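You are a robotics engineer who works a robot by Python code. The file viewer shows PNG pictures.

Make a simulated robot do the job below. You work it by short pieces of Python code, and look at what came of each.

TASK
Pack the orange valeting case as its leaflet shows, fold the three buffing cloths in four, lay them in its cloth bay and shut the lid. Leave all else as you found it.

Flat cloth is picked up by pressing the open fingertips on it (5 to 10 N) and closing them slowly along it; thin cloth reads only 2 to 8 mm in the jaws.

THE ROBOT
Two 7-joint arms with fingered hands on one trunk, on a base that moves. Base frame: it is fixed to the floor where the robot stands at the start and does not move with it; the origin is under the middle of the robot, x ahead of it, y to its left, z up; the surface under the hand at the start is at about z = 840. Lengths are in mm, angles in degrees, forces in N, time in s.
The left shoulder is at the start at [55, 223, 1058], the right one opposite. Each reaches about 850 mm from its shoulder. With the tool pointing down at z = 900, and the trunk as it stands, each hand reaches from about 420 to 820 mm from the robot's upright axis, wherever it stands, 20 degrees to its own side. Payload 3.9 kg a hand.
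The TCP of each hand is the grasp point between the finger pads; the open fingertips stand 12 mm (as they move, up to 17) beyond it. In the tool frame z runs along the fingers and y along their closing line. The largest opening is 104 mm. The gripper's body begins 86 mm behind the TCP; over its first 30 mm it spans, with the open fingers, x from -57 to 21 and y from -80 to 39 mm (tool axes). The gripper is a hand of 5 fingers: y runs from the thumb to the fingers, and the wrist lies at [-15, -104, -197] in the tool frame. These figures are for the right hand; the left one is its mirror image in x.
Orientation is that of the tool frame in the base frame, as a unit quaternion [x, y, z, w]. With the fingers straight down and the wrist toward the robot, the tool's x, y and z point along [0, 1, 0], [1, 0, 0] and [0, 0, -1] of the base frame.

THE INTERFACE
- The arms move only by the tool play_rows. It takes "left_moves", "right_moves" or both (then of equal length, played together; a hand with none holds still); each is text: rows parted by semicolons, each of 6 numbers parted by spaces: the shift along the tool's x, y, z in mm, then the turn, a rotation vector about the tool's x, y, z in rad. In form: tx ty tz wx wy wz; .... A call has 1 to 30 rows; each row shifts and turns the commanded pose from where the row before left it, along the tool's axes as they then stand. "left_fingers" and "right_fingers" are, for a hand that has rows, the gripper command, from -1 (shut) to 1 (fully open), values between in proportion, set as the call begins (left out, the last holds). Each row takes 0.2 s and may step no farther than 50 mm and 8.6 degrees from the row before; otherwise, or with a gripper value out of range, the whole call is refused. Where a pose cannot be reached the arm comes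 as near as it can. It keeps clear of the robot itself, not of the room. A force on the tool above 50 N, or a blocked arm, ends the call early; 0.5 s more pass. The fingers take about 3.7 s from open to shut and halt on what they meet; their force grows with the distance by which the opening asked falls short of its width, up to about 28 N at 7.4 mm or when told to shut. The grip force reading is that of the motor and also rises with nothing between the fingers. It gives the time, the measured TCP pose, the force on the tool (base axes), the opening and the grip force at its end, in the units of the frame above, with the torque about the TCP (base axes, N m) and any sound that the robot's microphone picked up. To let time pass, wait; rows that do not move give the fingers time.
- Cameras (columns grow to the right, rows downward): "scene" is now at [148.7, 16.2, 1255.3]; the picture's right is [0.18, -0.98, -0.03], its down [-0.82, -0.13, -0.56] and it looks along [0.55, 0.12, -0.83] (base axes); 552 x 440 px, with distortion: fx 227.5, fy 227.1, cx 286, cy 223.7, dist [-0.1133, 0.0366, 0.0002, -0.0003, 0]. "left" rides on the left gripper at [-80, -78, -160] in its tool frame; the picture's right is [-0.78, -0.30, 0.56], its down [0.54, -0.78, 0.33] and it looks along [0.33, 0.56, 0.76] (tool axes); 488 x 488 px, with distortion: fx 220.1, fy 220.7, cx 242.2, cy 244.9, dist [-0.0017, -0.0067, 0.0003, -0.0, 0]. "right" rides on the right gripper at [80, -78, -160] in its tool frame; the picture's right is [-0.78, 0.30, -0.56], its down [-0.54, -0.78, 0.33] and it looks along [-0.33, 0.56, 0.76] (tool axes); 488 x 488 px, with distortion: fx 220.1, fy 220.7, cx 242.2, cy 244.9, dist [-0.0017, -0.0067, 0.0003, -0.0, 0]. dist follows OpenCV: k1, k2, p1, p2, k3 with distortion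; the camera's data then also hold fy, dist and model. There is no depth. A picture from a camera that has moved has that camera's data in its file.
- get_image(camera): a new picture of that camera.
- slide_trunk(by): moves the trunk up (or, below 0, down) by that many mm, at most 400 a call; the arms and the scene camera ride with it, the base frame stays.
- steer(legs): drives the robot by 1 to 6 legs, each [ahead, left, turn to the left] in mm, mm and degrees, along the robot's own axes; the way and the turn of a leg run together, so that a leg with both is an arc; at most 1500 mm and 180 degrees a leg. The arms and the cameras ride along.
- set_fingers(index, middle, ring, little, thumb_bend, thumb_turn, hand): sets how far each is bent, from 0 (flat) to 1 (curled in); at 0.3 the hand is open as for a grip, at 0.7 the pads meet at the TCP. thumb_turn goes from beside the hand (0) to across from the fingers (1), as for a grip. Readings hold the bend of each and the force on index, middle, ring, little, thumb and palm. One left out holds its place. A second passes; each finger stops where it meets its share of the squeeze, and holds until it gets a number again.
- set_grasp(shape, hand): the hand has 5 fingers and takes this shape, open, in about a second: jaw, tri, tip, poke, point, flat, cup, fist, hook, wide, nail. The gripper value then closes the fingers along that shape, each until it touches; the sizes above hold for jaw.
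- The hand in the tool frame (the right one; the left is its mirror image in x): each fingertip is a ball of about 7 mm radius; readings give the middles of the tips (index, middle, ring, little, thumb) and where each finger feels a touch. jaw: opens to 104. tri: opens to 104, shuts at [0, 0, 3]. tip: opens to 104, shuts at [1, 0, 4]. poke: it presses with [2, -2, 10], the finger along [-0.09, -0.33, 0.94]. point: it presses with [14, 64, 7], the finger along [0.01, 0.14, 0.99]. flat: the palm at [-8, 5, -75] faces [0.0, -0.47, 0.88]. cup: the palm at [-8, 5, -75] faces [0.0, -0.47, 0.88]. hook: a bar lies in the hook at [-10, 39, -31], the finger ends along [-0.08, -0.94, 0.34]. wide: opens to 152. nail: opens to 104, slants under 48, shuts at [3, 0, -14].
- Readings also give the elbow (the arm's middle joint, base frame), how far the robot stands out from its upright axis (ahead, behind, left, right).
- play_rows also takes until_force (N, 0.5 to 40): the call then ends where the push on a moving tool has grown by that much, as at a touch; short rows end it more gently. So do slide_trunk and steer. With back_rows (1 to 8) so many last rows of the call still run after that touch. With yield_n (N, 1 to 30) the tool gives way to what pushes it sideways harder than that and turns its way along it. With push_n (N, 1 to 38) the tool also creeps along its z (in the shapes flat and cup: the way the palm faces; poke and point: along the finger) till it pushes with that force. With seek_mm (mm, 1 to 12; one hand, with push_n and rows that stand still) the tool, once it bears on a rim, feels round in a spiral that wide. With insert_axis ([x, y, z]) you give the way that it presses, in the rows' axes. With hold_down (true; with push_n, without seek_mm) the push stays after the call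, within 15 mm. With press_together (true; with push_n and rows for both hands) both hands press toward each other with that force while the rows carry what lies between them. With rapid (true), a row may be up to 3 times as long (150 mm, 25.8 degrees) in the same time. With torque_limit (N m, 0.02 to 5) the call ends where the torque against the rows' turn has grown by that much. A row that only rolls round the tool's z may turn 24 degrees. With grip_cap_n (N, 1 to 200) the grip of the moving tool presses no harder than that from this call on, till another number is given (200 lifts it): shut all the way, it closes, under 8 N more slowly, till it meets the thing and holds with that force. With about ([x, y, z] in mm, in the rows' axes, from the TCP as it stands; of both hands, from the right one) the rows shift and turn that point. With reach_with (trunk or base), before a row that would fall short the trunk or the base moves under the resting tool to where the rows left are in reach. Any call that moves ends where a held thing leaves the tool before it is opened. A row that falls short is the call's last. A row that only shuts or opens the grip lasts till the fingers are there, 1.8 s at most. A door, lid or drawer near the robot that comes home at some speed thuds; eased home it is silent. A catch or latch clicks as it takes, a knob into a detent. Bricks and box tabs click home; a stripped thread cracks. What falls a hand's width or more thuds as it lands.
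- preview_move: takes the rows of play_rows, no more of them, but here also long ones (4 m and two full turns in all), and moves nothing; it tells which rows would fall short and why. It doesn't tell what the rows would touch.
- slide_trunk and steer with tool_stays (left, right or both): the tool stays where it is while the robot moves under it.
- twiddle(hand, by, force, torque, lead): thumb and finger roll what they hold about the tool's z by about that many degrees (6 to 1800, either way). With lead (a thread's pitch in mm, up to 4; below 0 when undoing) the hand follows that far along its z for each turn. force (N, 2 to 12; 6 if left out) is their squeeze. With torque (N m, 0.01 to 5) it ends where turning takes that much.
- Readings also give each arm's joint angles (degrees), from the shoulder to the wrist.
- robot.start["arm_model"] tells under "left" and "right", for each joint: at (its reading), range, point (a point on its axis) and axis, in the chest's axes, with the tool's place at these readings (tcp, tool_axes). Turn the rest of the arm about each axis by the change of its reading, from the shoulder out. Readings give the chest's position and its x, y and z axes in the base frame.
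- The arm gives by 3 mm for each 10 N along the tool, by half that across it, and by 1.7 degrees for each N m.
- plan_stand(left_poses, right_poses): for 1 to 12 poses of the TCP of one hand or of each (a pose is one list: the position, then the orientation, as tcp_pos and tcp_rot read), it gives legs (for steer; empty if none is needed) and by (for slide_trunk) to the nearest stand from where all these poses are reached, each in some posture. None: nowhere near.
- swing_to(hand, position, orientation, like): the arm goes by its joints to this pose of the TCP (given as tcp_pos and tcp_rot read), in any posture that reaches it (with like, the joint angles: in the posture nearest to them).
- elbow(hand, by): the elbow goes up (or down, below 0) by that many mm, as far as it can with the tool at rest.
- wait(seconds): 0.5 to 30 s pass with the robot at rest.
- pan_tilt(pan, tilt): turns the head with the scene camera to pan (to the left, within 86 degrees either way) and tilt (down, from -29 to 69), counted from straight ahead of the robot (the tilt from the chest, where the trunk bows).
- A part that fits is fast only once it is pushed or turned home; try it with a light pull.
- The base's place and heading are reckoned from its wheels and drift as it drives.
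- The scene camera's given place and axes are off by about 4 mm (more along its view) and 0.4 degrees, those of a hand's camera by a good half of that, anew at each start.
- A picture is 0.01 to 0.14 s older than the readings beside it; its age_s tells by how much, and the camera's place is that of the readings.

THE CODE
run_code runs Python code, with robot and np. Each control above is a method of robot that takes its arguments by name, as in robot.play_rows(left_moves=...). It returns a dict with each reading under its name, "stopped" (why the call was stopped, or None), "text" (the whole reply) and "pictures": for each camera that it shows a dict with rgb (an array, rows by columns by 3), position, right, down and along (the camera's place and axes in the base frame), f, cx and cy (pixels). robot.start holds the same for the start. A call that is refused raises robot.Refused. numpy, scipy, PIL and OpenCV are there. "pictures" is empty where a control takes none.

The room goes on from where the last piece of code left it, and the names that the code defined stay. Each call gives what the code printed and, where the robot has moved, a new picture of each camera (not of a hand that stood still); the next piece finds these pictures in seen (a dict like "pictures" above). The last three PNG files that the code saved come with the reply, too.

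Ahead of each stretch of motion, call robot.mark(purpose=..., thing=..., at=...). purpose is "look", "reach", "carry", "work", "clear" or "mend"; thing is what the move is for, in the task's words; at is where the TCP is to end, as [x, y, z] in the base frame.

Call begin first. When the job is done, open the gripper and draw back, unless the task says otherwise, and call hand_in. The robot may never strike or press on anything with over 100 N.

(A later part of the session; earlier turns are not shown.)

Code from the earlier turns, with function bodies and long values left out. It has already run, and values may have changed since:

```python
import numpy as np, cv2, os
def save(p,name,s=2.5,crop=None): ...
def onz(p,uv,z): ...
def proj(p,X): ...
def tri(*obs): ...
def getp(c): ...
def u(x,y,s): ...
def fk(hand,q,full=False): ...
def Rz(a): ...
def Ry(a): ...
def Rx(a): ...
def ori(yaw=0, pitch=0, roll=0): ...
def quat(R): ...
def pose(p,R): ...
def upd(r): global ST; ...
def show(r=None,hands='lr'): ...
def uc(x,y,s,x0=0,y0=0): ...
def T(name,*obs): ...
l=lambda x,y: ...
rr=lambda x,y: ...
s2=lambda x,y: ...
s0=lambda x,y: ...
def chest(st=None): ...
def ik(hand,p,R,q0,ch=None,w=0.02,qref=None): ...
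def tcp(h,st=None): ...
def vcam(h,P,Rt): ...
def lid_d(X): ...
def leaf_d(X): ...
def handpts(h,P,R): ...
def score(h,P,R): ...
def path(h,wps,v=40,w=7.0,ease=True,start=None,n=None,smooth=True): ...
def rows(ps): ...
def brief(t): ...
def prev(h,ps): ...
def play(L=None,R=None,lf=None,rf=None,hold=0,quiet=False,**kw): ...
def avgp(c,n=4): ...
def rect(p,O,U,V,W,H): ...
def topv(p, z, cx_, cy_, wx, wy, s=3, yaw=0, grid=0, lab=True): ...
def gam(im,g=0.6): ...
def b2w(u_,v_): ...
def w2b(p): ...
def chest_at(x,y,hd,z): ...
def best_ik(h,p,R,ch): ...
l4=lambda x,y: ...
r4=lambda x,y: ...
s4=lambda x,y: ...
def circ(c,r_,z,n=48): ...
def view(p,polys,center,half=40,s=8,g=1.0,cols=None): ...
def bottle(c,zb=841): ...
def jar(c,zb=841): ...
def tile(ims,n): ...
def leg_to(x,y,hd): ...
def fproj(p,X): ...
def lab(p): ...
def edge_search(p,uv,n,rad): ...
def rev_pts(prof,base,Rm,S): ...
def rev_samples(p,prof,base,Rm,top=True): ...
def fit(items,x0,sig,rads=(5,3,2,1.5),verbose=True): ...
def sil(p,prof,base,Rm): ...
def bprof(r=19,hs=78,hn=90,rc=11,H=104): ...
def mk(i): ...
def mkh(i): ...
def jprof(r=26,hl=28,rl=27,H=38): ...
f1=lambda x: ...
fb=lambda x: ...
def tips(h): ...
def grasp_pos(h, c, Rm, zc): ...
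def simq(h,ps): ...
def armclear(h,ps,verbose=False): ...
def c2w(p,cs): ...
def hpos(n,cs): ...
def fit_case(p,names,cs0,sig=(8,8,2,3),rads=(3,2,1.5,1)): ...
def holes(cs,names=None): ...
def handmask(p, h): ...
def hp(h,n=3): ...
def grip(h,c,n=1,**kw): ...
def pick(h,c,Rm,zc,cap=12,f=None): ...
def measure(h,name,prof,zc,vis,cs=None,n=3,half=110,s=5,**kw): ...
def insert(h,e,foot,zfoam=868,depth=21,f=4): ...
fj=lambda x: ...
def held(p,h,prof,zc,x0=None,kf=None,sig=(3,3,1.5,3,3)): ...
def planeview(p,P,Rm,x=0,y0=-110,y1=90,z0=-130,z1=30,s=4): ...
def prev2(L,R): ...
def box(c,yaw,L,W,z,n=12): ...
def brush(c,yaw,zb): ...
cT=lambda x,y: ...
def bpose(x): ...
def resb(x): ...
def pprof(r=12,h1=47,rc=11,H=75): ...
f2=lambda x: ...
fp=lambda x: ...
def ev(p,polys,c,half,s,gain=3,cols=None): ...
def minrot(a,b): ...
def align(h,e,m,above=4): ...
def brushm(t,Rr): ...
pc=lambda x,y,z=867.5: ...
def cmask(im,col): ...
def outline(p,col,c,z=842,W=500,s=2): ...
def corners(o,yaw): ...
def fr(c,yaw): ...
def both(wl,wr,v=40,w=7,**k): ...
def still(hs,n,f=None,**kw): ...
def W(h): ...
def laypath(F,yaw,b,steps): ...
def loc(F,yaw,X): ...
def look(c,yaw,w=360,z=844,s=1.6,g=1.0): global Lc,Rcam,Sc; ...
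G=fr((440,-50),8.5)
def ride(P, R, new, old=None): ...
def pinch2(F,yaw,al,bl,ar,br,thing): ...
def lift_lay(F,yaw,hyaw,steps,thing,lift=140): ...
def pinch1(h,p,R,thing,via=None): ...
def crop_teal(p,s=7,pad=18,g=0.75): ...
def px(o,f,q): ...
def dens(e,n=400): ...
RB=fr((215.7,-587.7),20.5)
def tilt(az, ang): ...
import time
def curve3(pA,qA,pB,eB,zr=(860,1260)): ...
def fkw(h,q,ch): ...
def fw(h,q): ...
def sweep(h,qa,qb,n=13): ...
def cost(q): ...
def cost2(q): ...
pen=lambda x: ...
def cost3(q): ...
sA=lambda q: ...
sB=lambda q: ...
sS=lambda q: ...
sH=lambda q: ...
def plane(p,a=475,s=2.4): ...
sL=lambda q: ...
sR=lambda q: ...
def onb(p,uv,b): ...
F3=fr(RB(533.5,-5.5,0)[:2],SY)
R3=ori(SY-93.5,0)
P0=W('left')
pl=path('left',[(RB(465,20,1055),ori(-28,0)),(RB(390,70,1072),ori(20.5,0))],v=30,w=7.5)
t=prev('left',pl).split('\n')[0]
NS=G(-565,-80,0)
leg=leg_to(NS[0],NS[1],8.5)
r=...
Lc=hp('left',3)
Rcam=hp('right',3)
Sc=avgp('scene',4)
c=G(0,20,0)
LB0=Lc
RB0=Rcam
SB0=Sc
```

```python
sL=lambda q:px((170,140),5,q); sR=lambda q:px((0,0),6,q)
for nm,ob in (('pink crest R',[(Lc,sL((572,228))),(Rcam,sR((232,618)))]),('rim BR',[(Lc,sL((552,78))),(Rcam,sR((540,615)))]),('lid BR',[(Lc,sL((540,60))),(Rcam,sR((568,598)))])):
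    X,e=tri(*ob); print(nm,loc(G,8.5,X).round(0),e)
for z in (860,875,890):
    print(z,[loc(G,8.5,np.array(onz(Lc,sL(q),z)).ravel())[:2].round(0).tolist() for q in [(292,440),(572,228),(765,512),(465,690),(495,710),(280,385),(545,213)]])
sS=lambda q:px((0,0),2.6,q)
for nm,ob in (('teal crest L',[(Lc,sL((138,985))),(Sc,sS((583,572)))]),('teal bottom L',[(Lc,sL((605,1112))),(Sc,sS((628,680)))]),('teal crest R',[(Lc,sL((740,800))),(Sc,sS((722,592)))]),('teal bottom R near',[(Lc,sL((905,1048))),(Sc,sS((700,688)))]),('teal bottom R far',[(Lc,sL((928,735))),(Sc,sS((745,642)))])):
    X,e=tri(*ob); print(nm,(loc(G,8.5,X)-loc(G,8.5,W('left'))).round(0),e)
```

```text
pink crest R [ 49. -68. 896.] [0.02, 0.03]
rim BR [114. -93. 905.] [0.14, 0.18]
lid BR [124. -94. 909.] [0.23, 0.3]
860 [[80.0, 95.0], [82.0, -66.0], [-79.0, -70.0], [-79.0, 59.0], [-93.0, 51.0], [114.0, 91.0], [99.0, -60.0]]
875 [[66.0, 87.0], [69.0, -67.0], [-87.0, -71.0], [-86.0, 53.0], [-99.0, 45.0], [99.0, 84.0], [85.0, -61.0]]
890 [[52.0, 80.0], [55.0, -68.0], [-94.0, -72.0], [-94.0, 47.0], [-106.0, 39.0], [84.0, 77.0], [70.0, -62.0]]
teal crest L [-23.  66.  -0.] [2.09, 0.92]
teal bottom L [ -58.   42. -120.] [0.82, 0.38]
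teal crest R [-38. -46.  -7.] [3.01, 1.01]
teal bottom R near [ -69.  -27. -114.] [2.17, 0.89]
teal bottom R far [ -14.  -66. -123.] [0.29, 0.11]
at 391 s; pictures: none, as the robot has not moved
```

```python
wp=[(G(-168,-8,1030),ori(8.5,-5)),(G(-115,-4,988),ori(8.5,-12)),(G(-50,-4,963),ori(8.5,-16)),(G(10,-4,947),ori(8.5,-16)),(G(33,-4,928),ori(8.5,-13)),(G(38,-4,916),ori(8.5,-10))]
pl=path('left',wp,v=17); t=prev('left',pl).split('\n')[0]; print(t,len(pl))
print('lid',min(lid_d(handpts('left',*p_)[4:]).min() for p_ in pl))
if t.startswith('every'):
    robot.mark(purpose='carry',thing='teal buffing cloth',at=wp[-1][0].round().tolist())
    r=play(L=pl)
    Lc=hp('left',2); Rcam=hp('right',2); Sc=avgp('scene',2); c=G(0,0,0)
    save(gam(np.hstack([topv(p,885,c[0],c[1],300,300,2.8,yaw=8.5,grid=20) for p in (Sc,Lc)]),0.8),'a.png',1)
    save(gam(Lc['rgb'],0.75),'b.png',3.2,crop=(150,140,488,488))
    save(gam(Rcam['rgb'],0.75),'c.png',6,crop=(0,0,180,180))
```

```text
every row is in reach 20
lid 17.127128028480033
stopped None clock 395.2 base [-108.1, -210.9, 8.9] chest [-132.7, -217.2, 1237.2] trunk [-351.0, 40.0]
left [478.3, -46.8, 916.3] [0.65, 0.755, -0.065, -0.056] F [-1.0, 0.6, 0.6] gap 0.0 grip 19.7 ff [0.0, 0.1, 0.1, 0.0, 0.1, 0.0] q [88.8, 16.2, -108.8, 66.6, 71.8, -55.8, 60.4] el [175.0, 132.0, 1222.0]
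  > left joints allow a turn about the tool's z of: [70.0, -60.0]
at 395 s; pictures: scene, left, a.png, b.png, c.png
```

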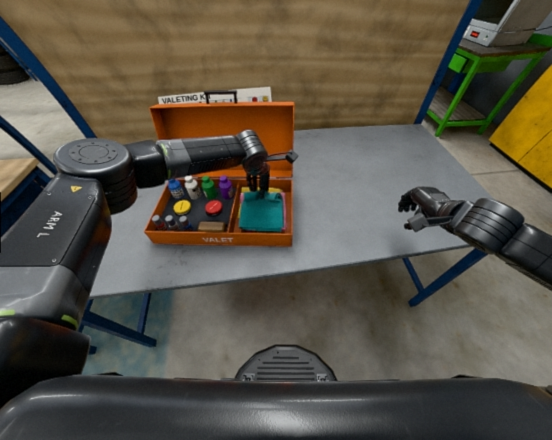

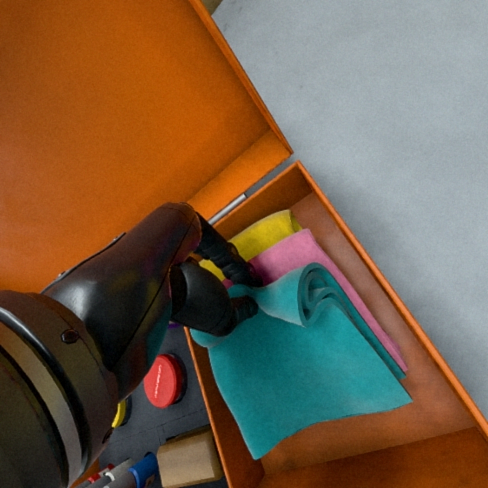

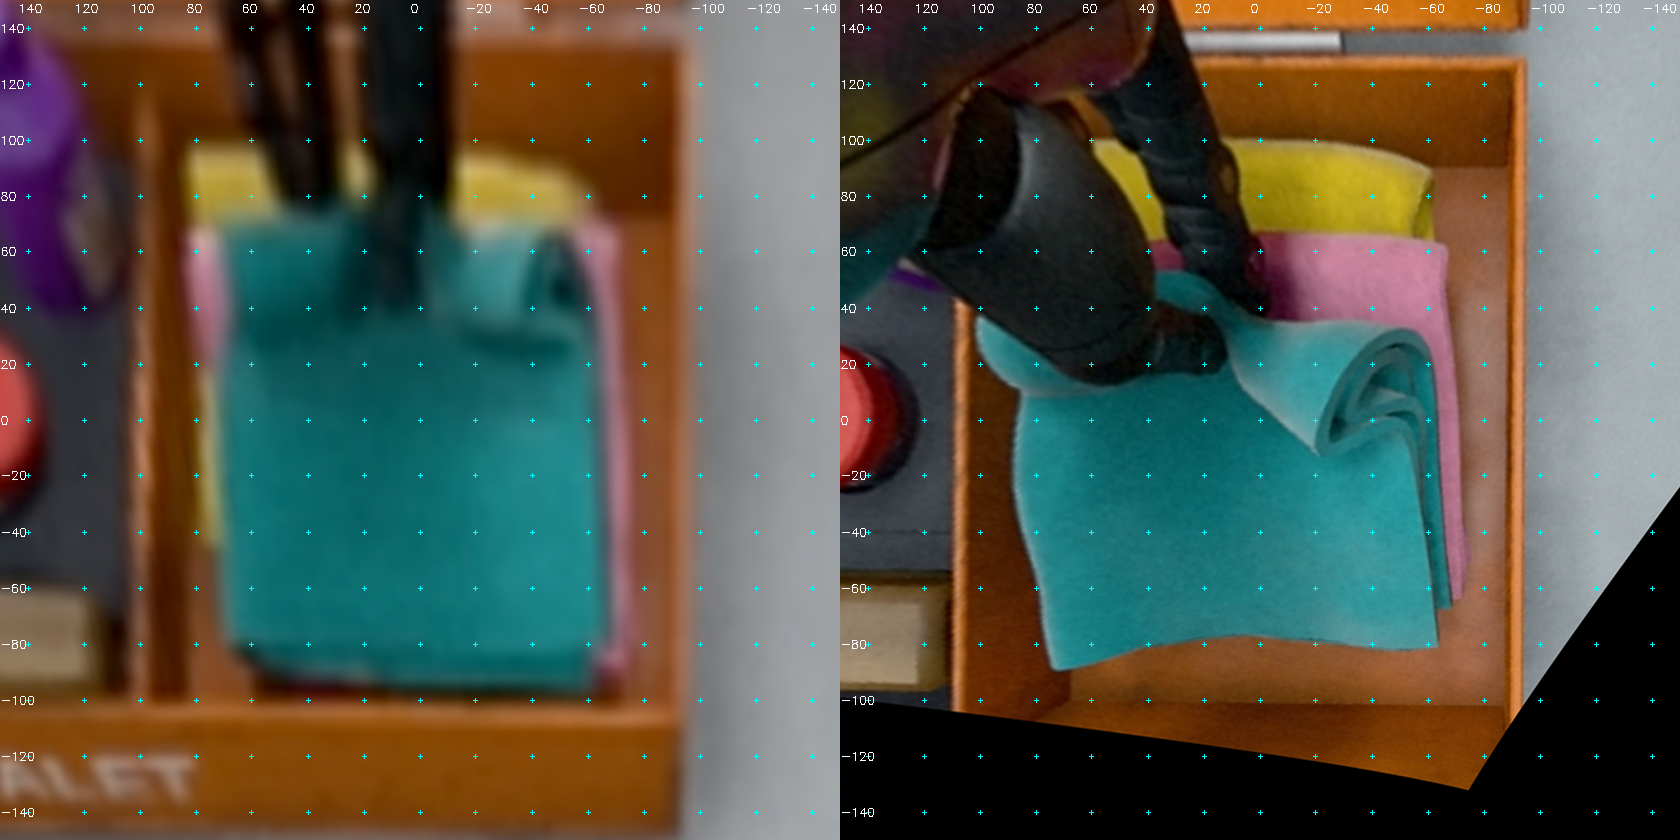

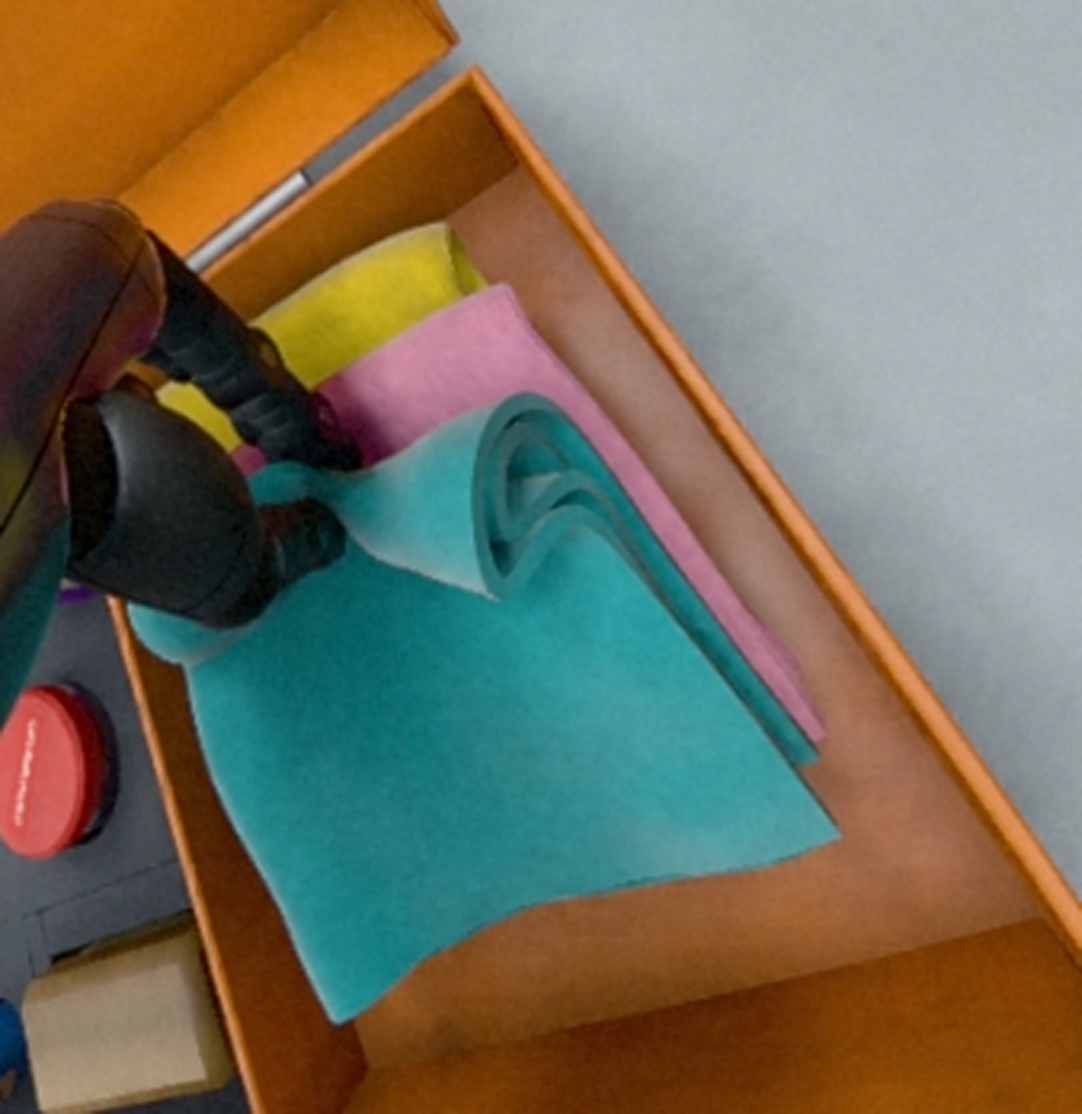

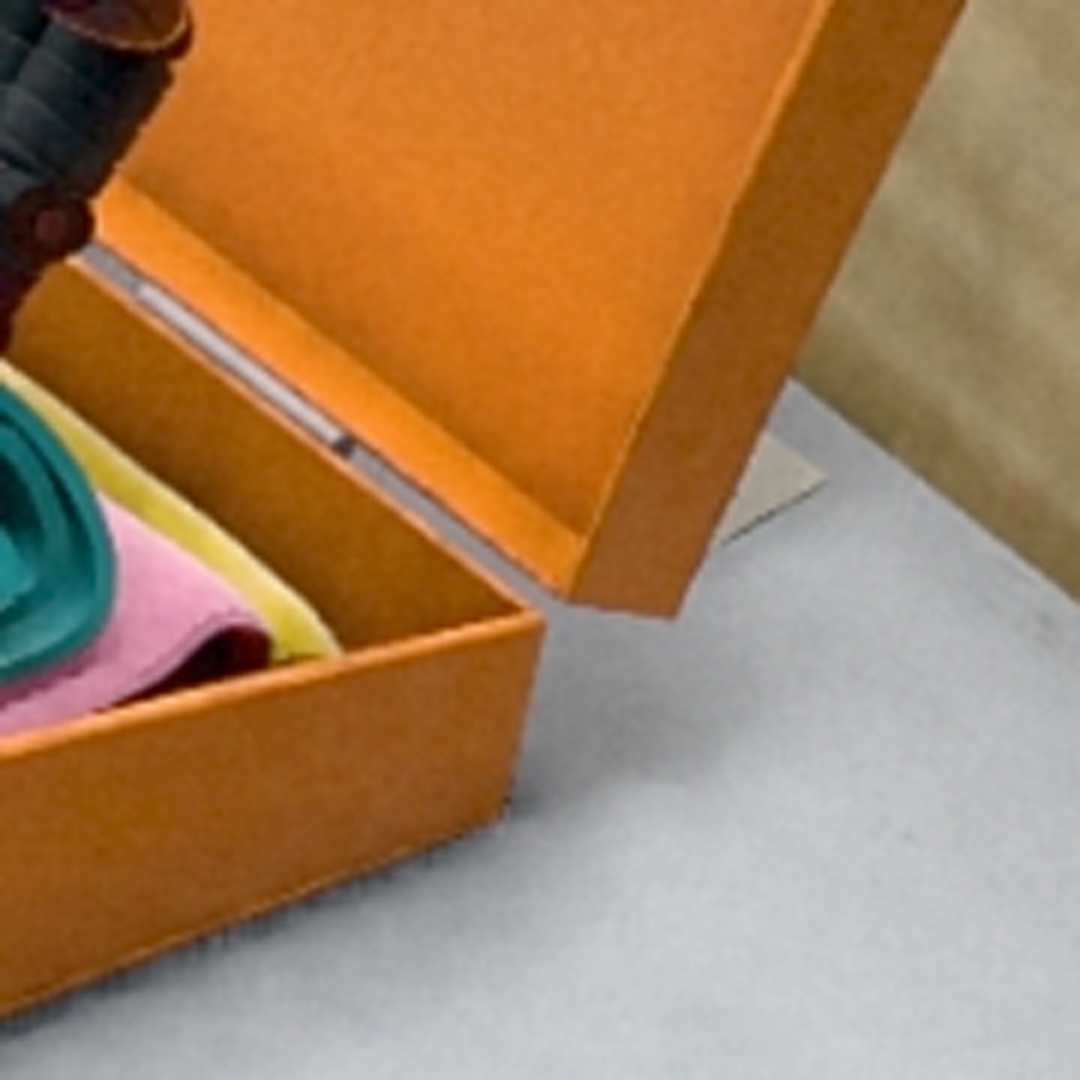

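```python
pl=path('left',[(G(47,-4,912),ori(8.5,-20))],v=5,w=4); t=prev('left',pl).split('\n')[0]; print(t,len(pl))
if t.startswith('every'):
    r=play(L=pl)
    robot.mark(purpose='clear',thing='teal buffing cloth',at=G(25,0,985).round().tolist())
    still(['left'],1,f=-0.35)
    pl=path('left',[(G(52,-4,935),ori(8.5,-17)),(G(42,-2,965),ori(8.5,-8)),(G(25,0,990),ori(8.5,2))],v=18,w=5)
    r=play(L=pl)
    Lc=hp('left',2); Rcam=hp('right',2); Sc=avgp('scene',2); c=G(0,0,0)
    save(gam(np.hstack([topv(p,890,c[0],c[1],300,300,2.8,yaw=8.5,grid=20) for p in (Sc,Lc)]),0.8),'a.png',1)
    save(gam(Lc['rgb'],0.75),'b.png',3.2,crop=(150,140,488,488))
    save(gam(Rcam['rgb'],0.75),'c.png',6,crop=(0,0,180,180))
```

```text
every row is in reach 6
stopped None clock 396.8 base [-108.1, -210.9, 8.9] chest [-132.5, -217.3, 1237.2] trunk [-351.0, 40.0]
left [486.1, -47.1, 912.4] [0.643, 0.745, -0.134, -0.114] F [-1.3, 0.8, 0.5] gap 0.0 grip 20.0 ff [0.1, 0.0, 0.0, 0.1, 0.0, 0.0] q [85.5, 9.0, -103.7, 47.5, 84.9, -63.1, 42.0] el [187.0, 93.0, 1205.0]
  > left joints allow a turn about the tool's z of: [50.0, -40.0]
left [486.2, -47.3, 912.3] gap 35.4 grip 0.1 ff [0.0, 0.0, 0.0, 0.0, 0.0, 0.0] F [-0.9, 0.8, 0.1] tips [-5.2, 24.0, 3.3] [10.9, 22.9, 4.0] [-0.9, -25.3, 2.6]
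t 398.0  []
stopped None clock 400.0 base [-108.1, -210.9, 8.9] chest [-132.8, -217.0, 1236.9] trunk [-351.0, 40.0]
left [465.3, -46.2, 990.0] [0.653, 0.757, 0.014, 0.012] F [-0.8, 0.6, 0.1] gap 35.4 grip 0.1 ff [0.1, 0.0, 0.0, 0.0, 0.0, 0.0] q [98.5, 23.1, -111.7, 86.5, 58.5, -57.5, 78.1] el [157.0, 168.0, 1274.0]
  > left joints allow a turn about the tool's z of: [110.0, -100.0]
at 400 s; pictures: scene, left, a.png, b.png, c.png
```

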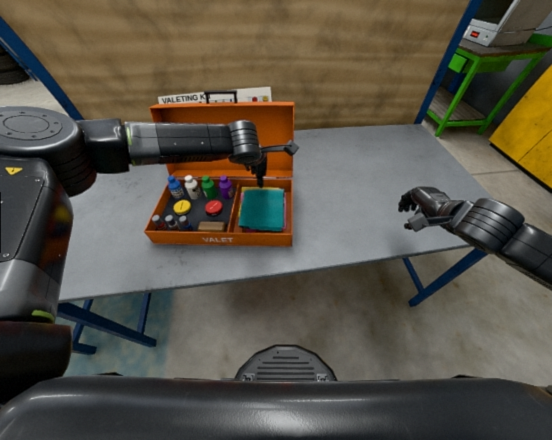

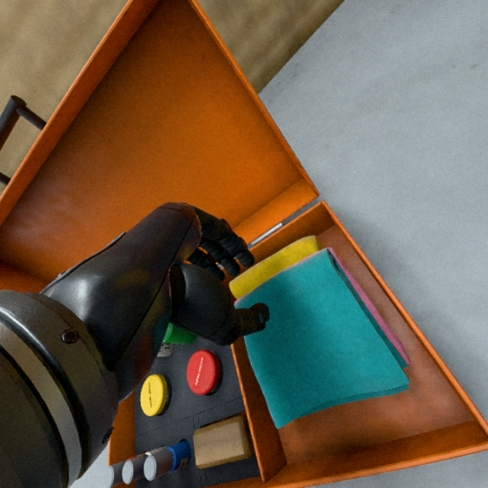

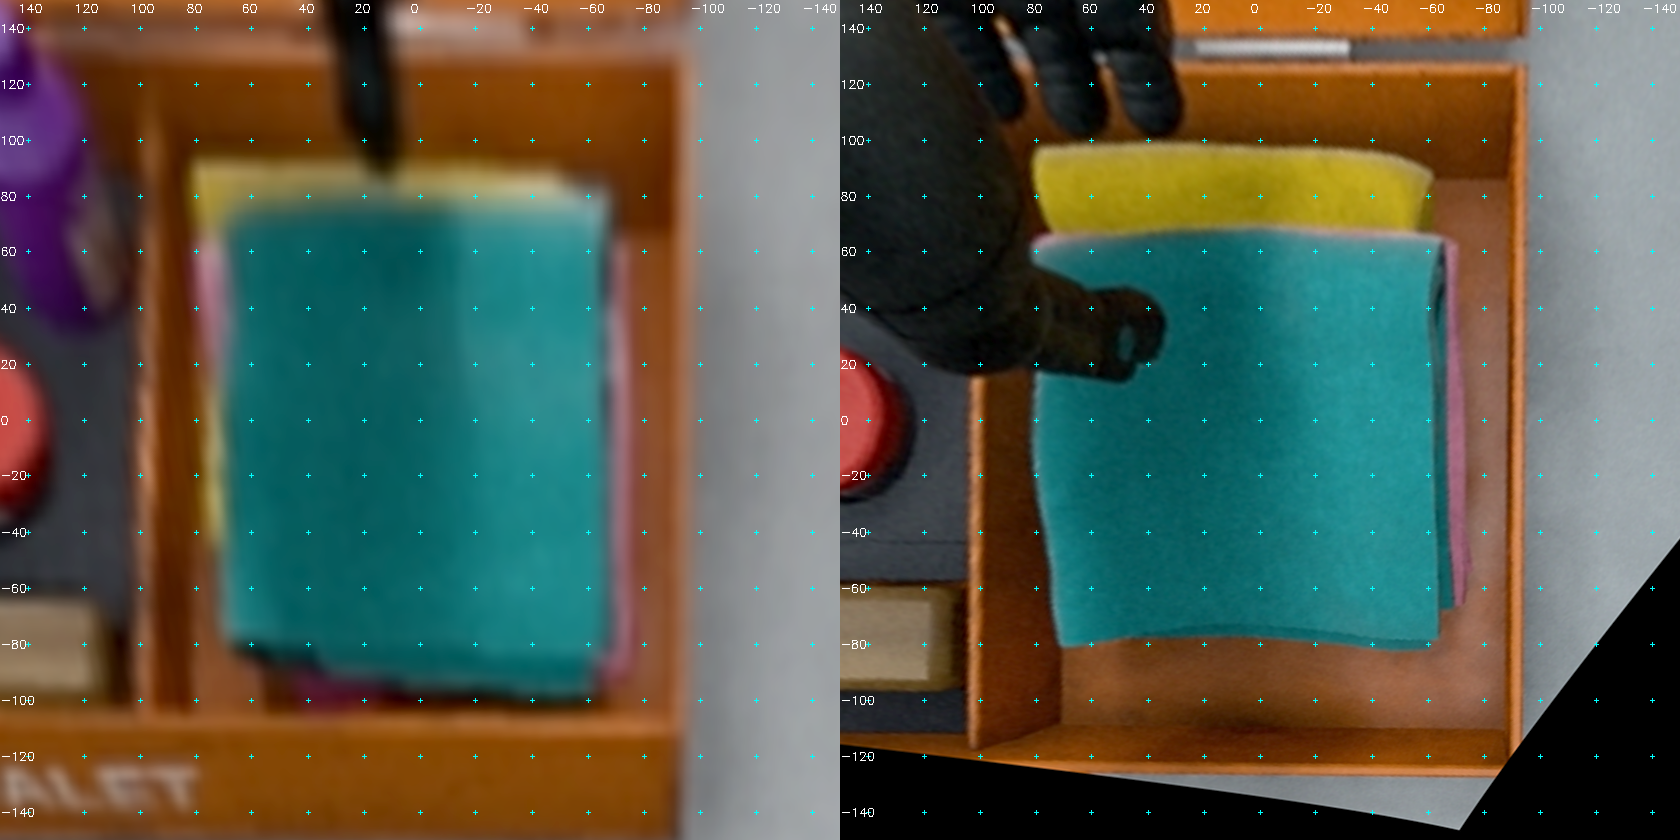

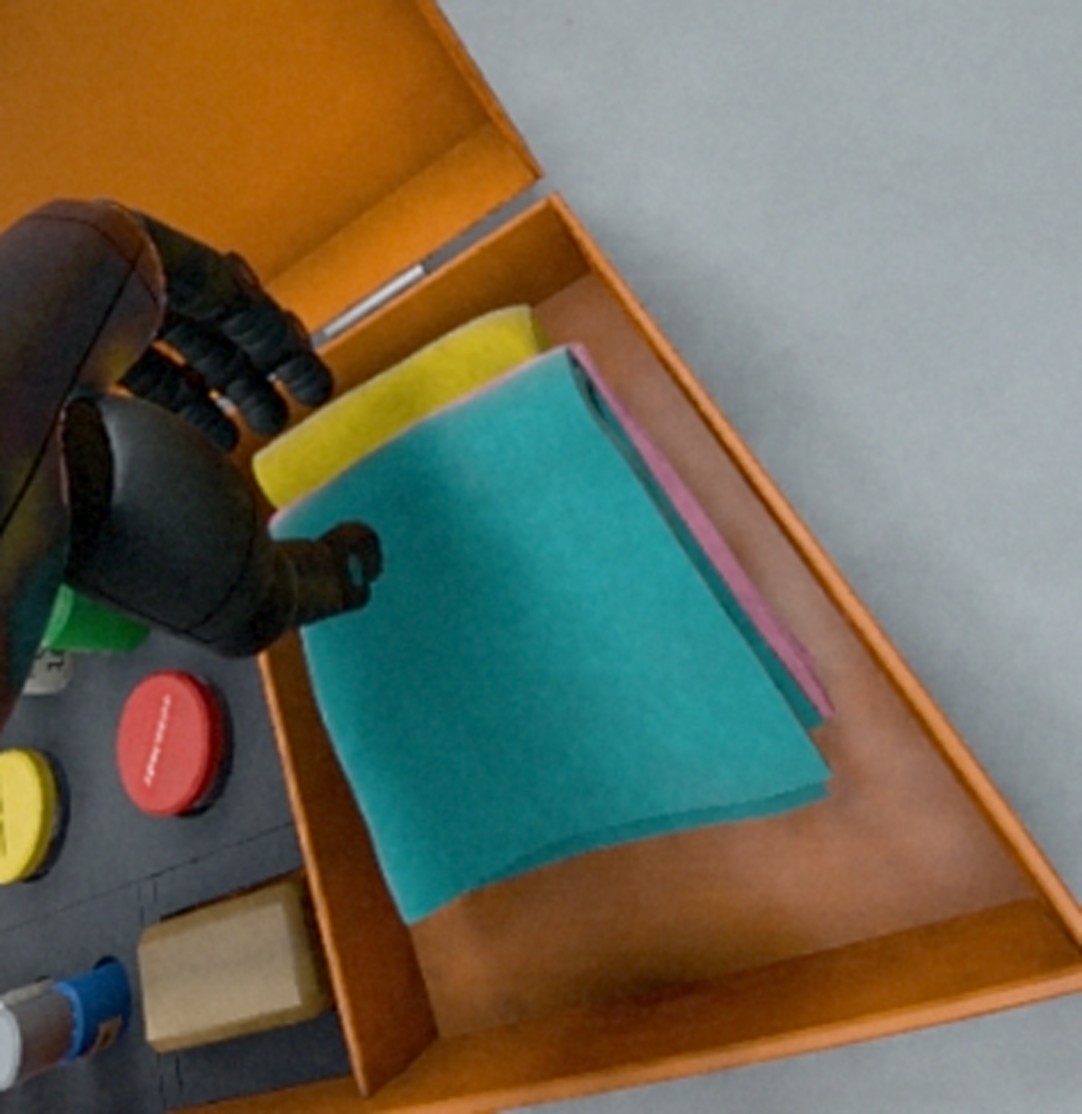

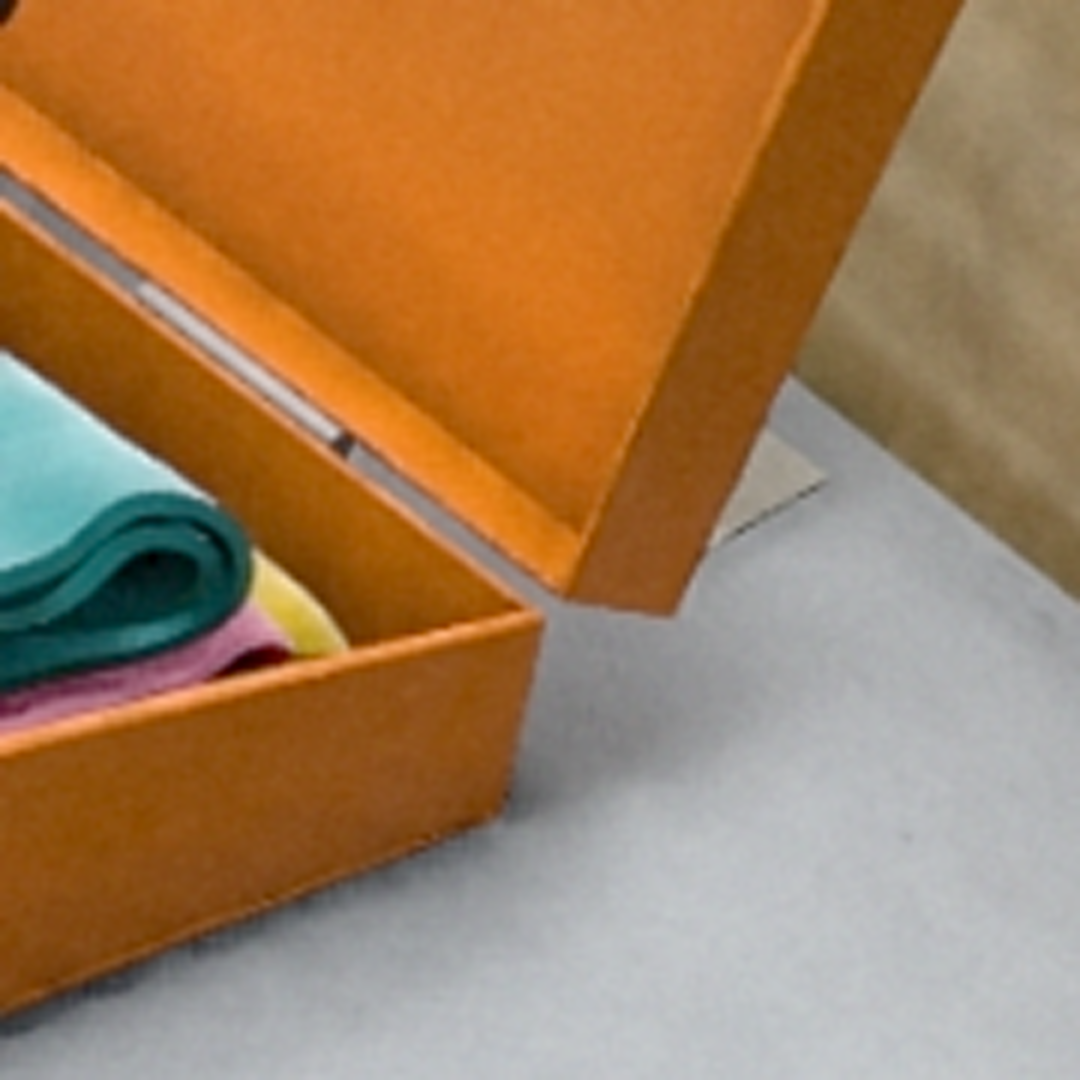

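```python
LB1=Lc; SB1=avgp('scene',6)
save(gam(LB0['rgb'],0.7),'a.png',12,crop=(60,80,140,160))
save(gam(SB1['rgb'],0.7),'b.png',14,crop=(190,80,255,115))
save(gam(LB1['rgb'],0.6),'c.png',9,crop=(0,85,70,200))
```

```text
at 400 s; pictures: a.png, b.png, c.png
```

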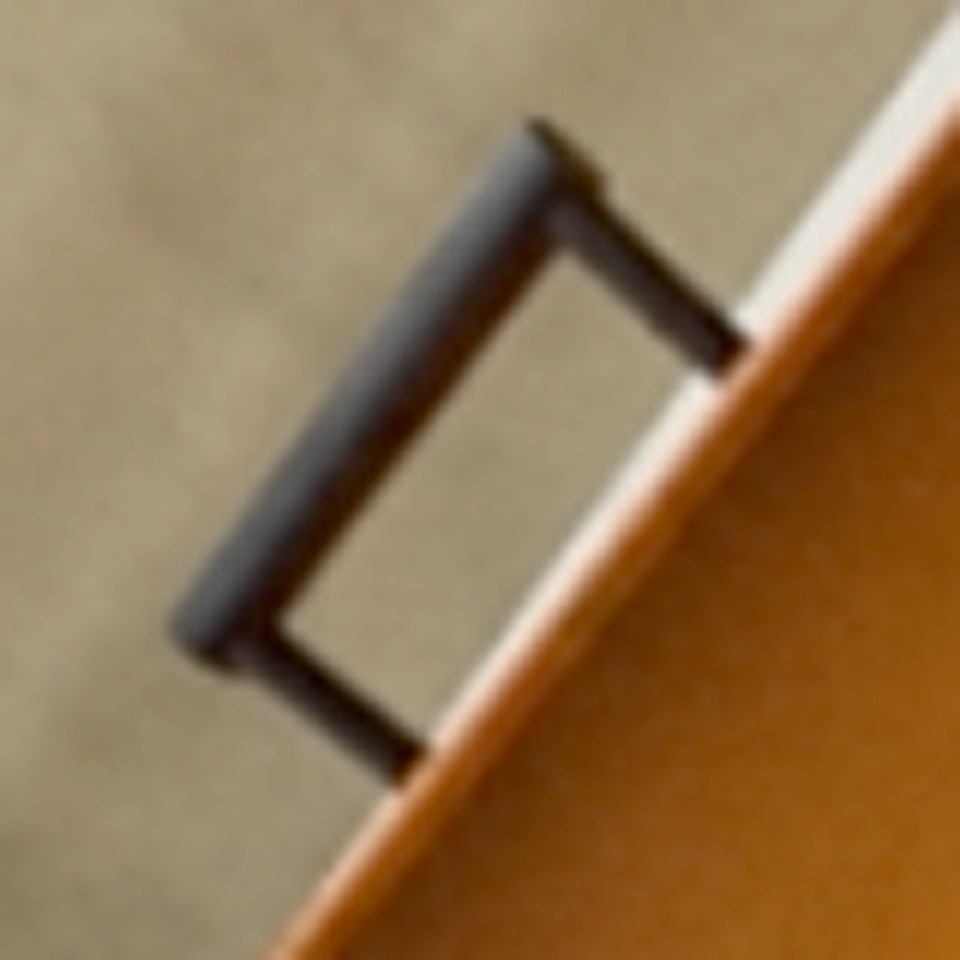

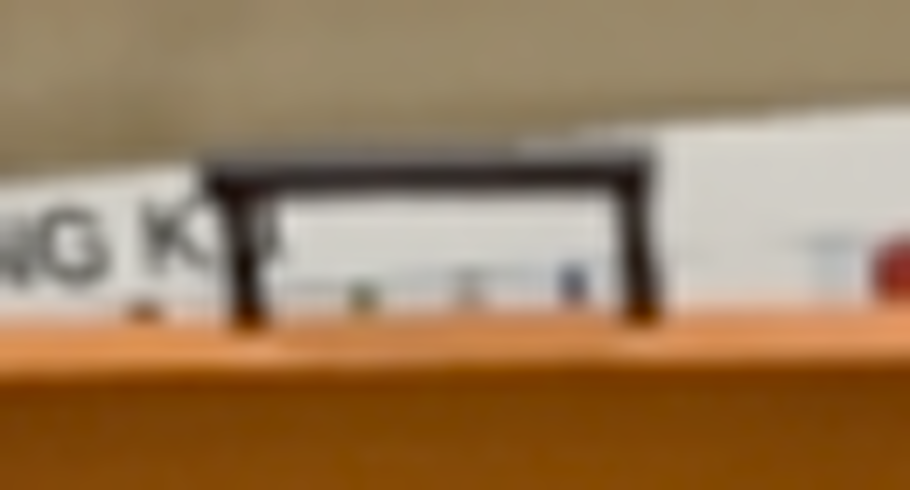

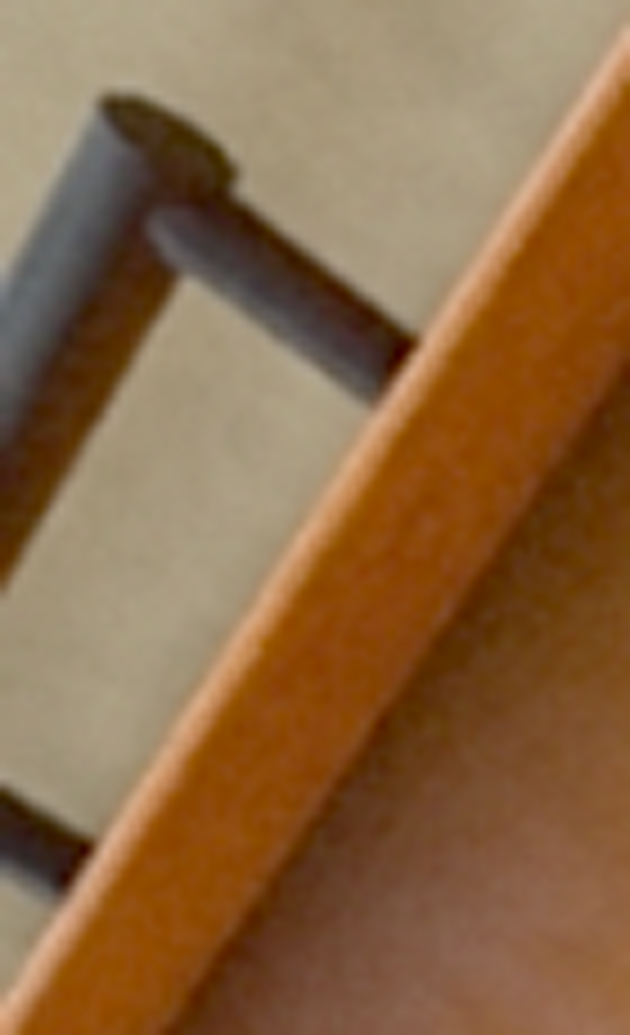

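```python
sA=lambda q:px((60,80),12,q); sB=lambda q:px((190,80),14,q); sC=lambda q:px((0,85),9,q)
HR,e=tri((LB0,sA((568,158))),(SB1,sB((652,170))),(LB1,sC((168,145)))); print('bar R',loc(G,8.5,HR).round(1),e)
HL,e=tri((LB0,sA((205,640))),(SB1,sB((203,172)))); print('bar L',loc(G,8.5,HL).round(1),e)
for nm,q in (('post L base',(250,330)),('post R base',(643,322))):
    for z in (1125,1130): print(nm,z,loc(G,8.5,np.array(onz(SB1,sB(q),z)).ravel()).round(0))
print('dia',np.linalg.norm(sC((100,98))-sC((237,190)))/220*((HR-np.array(LB1['position']))@np.array(LB1['along'])))
sS=lambda q:px((0,0),2.6,q)
for nm,ob in (('lid TR',[(LB0,(192,26.5)),(SB0,sS((766,276)))]),('lid TL',[(LB0,(48.5,208)),(SB0,sS((391,283)))]),
              ('pin R end',[(LB0,px((170,140),5,(432,160))),(RB0,px((0,0),6,(346,446))),(LB1,px((150,140),3.2,(421,270)))]),
              ('pin L end',[(LB0,px((170,140),5,(341,232))),(RB0,px((0,0),6,(142,290))),(LB1,px((150,140),3.2,(326,335)))]),
              ('rim FR',[(LB0,px((170,140),5,(860,530))),(SB0,sS((764,606)))]),
              ('lid back low R',[(RB0,px((0,0),6,(678,616))),(RB0,px((0,0),6,(678,616)))])):
    try:
        X,e=tri(*ob); print(nm,loc(G,8.5,X).round(1),e)
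    except Exception as ex_: print(nm,ex_)
save(gam(SB1['rgb'],0.8),'a.png',6,crop=(135,75,310,260))
```

```text
bar R [ 212.9   76.3 1162.2] [1.07, 1.05, 2.24]
bar L [ 215.5  173.5 1163.4] [1.65, 0.87]
post L base 1125 [ 229.  174. 1125.]
post L base 1130 [ 217.  170. 1130.]
post R base 1125 [ 227.   84. 1125.]
post R base 1130 [ 216.   81. 1130.]
dia 16.331231148992508
lid TR [ 169.5  -95.6 1139. ] [3.09, 1.32]
lid TL [ 180.   342.7 1134. ] [1.64, 1.05]
pin R end [121.7 -34.5 904.7] [0.14, 0.76, 0.76]
pin L end [119.   15.4 907.2] [0.15, 0.23, 0.39]
rim FR [-128.7  -94.9  922.1] [2.37, 1.1]
lid back low R [-1625.6  -963.2  1938.1] [0.03, 0.03]
at 400 s; pictures: a.png
```

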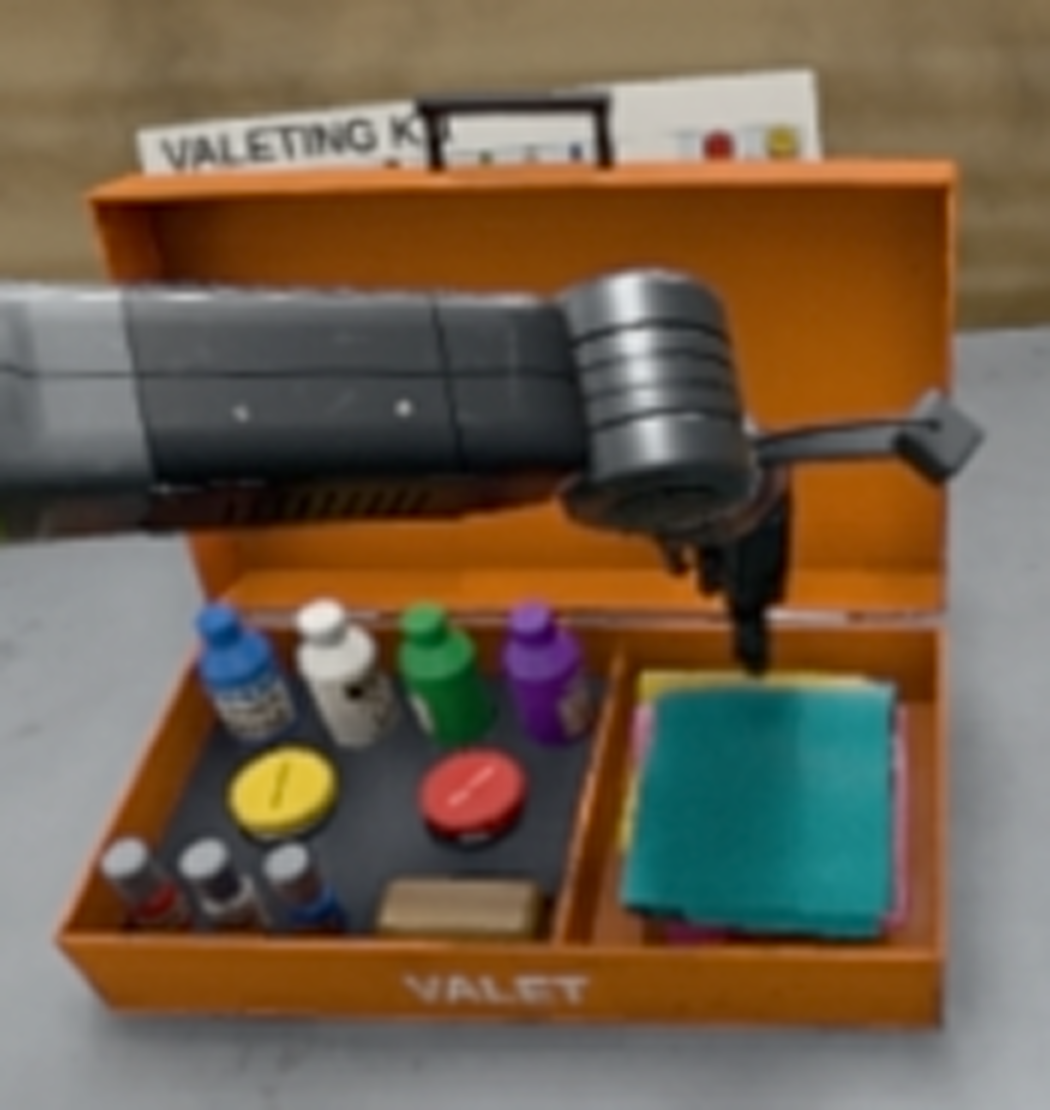

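```python
PIN=np.array([120.5,906.]); BAR=np.array([214.,1162.3]); RAD=np.linalg.norm(BAR-PIN); TH0=np.degrees(np.arctan2(*(BAR-PIN)[::-1])); print(RAD,TH0)
def lidpose(th,p,b=108,dep=4,rad=None):
    rad=rad or RAD; R=ori(8.5,p); return G(PIN[0]+rad*np.cos(np.radians(th)),b,PIN[1]+rad*np.sin(np.radians(th)))+dep*R[:,2],R
Pg,Rg=lidpose(TH0,30); Ppre=Pg-45*Rg[:,2]
pl=path('left',[(G(25,45,1090),ori(8.5,18)),(G(100,95,1200),ori(8.5,30)),(Ppre,Rg)],v=38)
t=prev('left',pl).split('\n')[0]; print(t,len(pl))
def hp_small(P,R):
    a=np.array([[-6,32,10],[28,32,8],[45,32,-12],[0,-32,10],[58,55,-40],[-24,55,-40],[0,-55,-50],[58,30,-100],[-24,30,-100],[-80,-78,-160]],float); return a@R.T+P
print([round(lid_d(hp_small(*p_)).min()) for p_ in pl])
arc=[lidpose(th,p) for th,p in zip(np.linspace(TH0,174,25),np.linspace(30,68,25))]
full=pl[::3]+[pl[-1]]+arc
print(brief(robot.preview_move(left_moves=';'.join(rows(pl[:1]+[pl[len(pl)//2],pl[-1]]+arc[::2])))['text'])[:300])
if t.startswith('every'):
    robot.mark(purpose='reach',thing='lid of the valeting case',at=Pg.round().tolist())
    r=play(L=pl)
    Lc=hp('left',2); Sc=avgp('scene',3)
    bar=np.array([G(BAR[0],b,BAR[1]) for b in np.arange(76,175,7)]); tp=np.array([Pg+Rg@np.array(x) for x in r['left_fingertips']])
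    save(view(Lc,[bar,tp],G(BAR[0],120,BAR[1]),half=90,s=5.5,g=0.7,cols=[(255,255,0),(255,0,0)]),'a.png',1); LB2=Lc
```

```text
272.8221765179656 69.95768325510636
every row is in reach 13
[79, 87, 101, 110, 117, 117, 112, 104, 94, 72, 45, 34, 33]
every row is in reach
left fingertips at the last pose, as now bent (base frame): [[291.0, 30.0, 953.0], [289.0, 47.0, 953.0], [283.0, 63.0, 955.0], [271.0, 77.0, 962.0], [272.0, 33.0, 908.0]]
stopped None clock 402.8 base [-108.1, -210.9, 8.9] chest [-132.5, -216.6, 1236.9] trunk [-351.0, 40.0]
left [614.5, 85.9, 1198.2] [0.631, 0.732, 0.195, 0.169] F [-1.0, 0.9, 0.0] gap 35.4 grip 0.0 ff [0.0, 0.0, 0.1, 0.1, 0.0, 0.1] q [107.4, 25.9, -107.9, 61.5, 55.0, -38.2, 60.6] el [140.0, 180.0, 1320.0]
  > left joints allow a turn about the tool's z of: [10.0, -70.0]
at 403 s; pictures: scene, left, a.png
```

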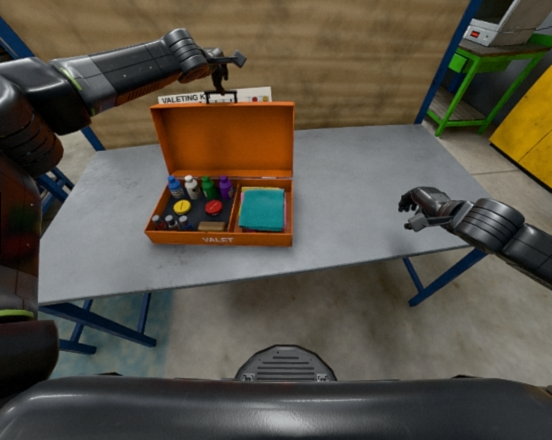

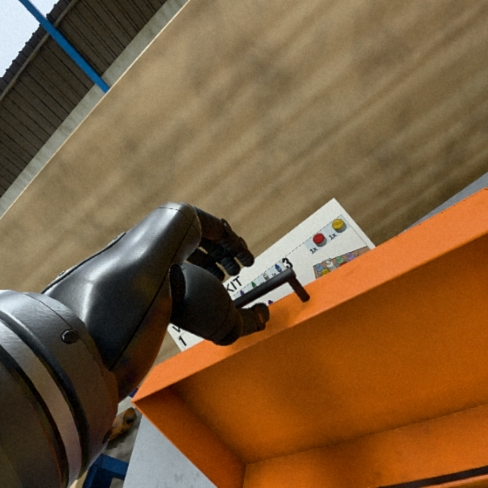

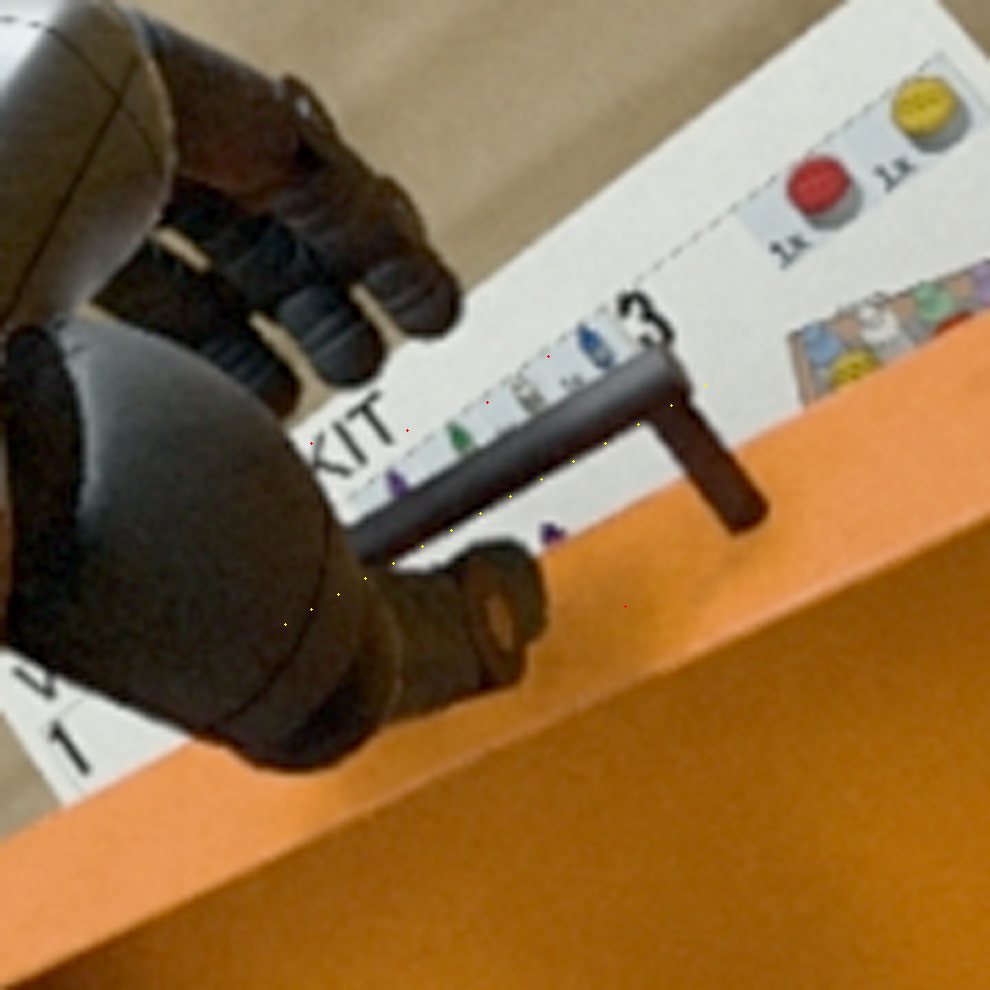

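```python
uv0=proj(LB2,G(BAR[0],120,BAR[1]))[0]; o2=(int(uv0[0]-90),int(uv0[1]-90)); sD=lambda q:px(o2,5.5,q)
for ob in ([(LB0,sA((568,158))),(LB1,sC((168,145))),(LB2,sD((676,374)))],[(LB1,sC((168,145))),(LB2,sD((676,374)))],[(LB0,sA((568,158))),(LB2,sD((676,374)))]):
    X,e=tri(*ob); print(loc(G,8.5,X).round(1),e)
X,e=tri((LB2,sD((746,516))),(SB1,sB((643,322)))); print('post base',loc(G,8.5,X).round(1),e)
# the axis of the bar and the rim line as planes from several views
def line_fit(obs):
    A=[];y=[]
    for p,q in obs:
        o=loc(G,8.5,np.array(p['position'])); X=loc(G,8.5,np.array(onz(p,q,o[2]-50 if True else 0)).ravel()); d=(X-o)[[0,2]]; d/=np.linalg.norm(d); n=np.array([-d[1],d[0]]); A.append(n); y.append(n@o[[0,2]])
    s=np.linalg.lstsq(np.array(A),np.array(y),rcond=None)[0]; return s.round(1),(np.array(A)@s-np.array(y)).round(1)
print('bar',line_fit([(LB0,sA((420,350))),(LB1,sC((70,330))),(LB2,sD((520,455)))]))
print('rim',line_fit([(LB0,sA((600,560))),(LB1,sC((255,600))),(LB2,sD((620,692)))]))
print('pin',line_fit([(LB0,px((170,140),5,(388,195))),(LB1,px((150,140),3.2,(375,302))),(RB0,px((0,0),6,(245,368)))]))
```

```text
[ 221.2   81.3 1161.3] [0.54, 1.04, 0.78]
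[ 220.9   81.3 1161.8] [0.87, 0.74]
[ 223.3   81.5 1160.3] [0.14, 0.23]
post base [ 214.5   83.6 1130.9] [2.67, 0.87]
bar (array([ 224.8, 1161. ]), array([ 0.5,  0.4, -0.2]))
rim (array([ 184.8, 1137.3]), array([ 1.1, -0.9, -0.3]))
pin (array([117.9, 908. ]), array([ 0.2, -0.1, -0.1]))
at 403 s; pictures: none, as the robot has not moved
```

```python
PIN=np.array([119.5,907.]); BAR=np.array([222.8,1161.]); RAD=np.linalg.norm(BAR-PIN); TH0=np.degrees(np.arctan2(*(BAR-PIN)[::-1])); print(RAD,TH0)
Pg,Rg=lidpose(TH0,30,b=112,dep=2)
pl=path('left',[(Pg-22*Rg[:,2],Rg),(Pg,Rg)],v=13)
robot.mark(purpose='reach',thing='lid of the valeting case',at=Pg.round().tolist())
r=play(L=pl)
robot.mark(purpose='work',thing='lid of the valeting case',at=Pg.round().tolist())
r=still(['left'],4,f=-1,grip_cap_n=9); print(r['left_fingertips'])
Lc=hp('left',2); save(gam(Lc['rgb'],0.6),'a.png',5.5,crop=(160,190,340,370))
```

```text
274.202279348659 67.86877286053587
stopped None clock 404.2 base [-108.1, -210.9, 8.9] chest [-132.8, -216.7, 1236.4] trunk [-351.0, 40.0]
left [644.8, 93.6, 1160.1] [0.631, 0.732, 0.196, 0.17] F [-0.7, 0.5, 1.8] gap 35.0 grip 0.1 ff [0.1, 0.0, 0.1, 0.0, 1.6, 0.0] q [102.2, 20.6, -109.2, 49.6, 57.5, -31.5, 57.0] el [160.0, 155.0, 1294.0]
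  > left_touch: [-, -, -, -, [-4.2, -26.8, 12.7]]
  > left joints allow a turn about the tool's z of: [10.0, -50.0]
left [645.6, 93.9, 1158.3] gap 0.0 grip 8.7 ff [4.7, 0.7, 0.9, 2.4, 7.2, 0.0] F [0.8, 0.9, -0.2] tips [-6.0, 4.1, 4.1] [11.1, 2.9, 2.9] [0.5, -8.2, 2.8]
t 407.0  []
[[-6.0, 4.1, 4.1], [11.1, 2.9, 2.9], [26.8, 6.2, 0.3], [43.4, 8.8, -12.1], [0.5, -8.2, 2.8]]
at 407 s; pictures: scene, left, a.png
```

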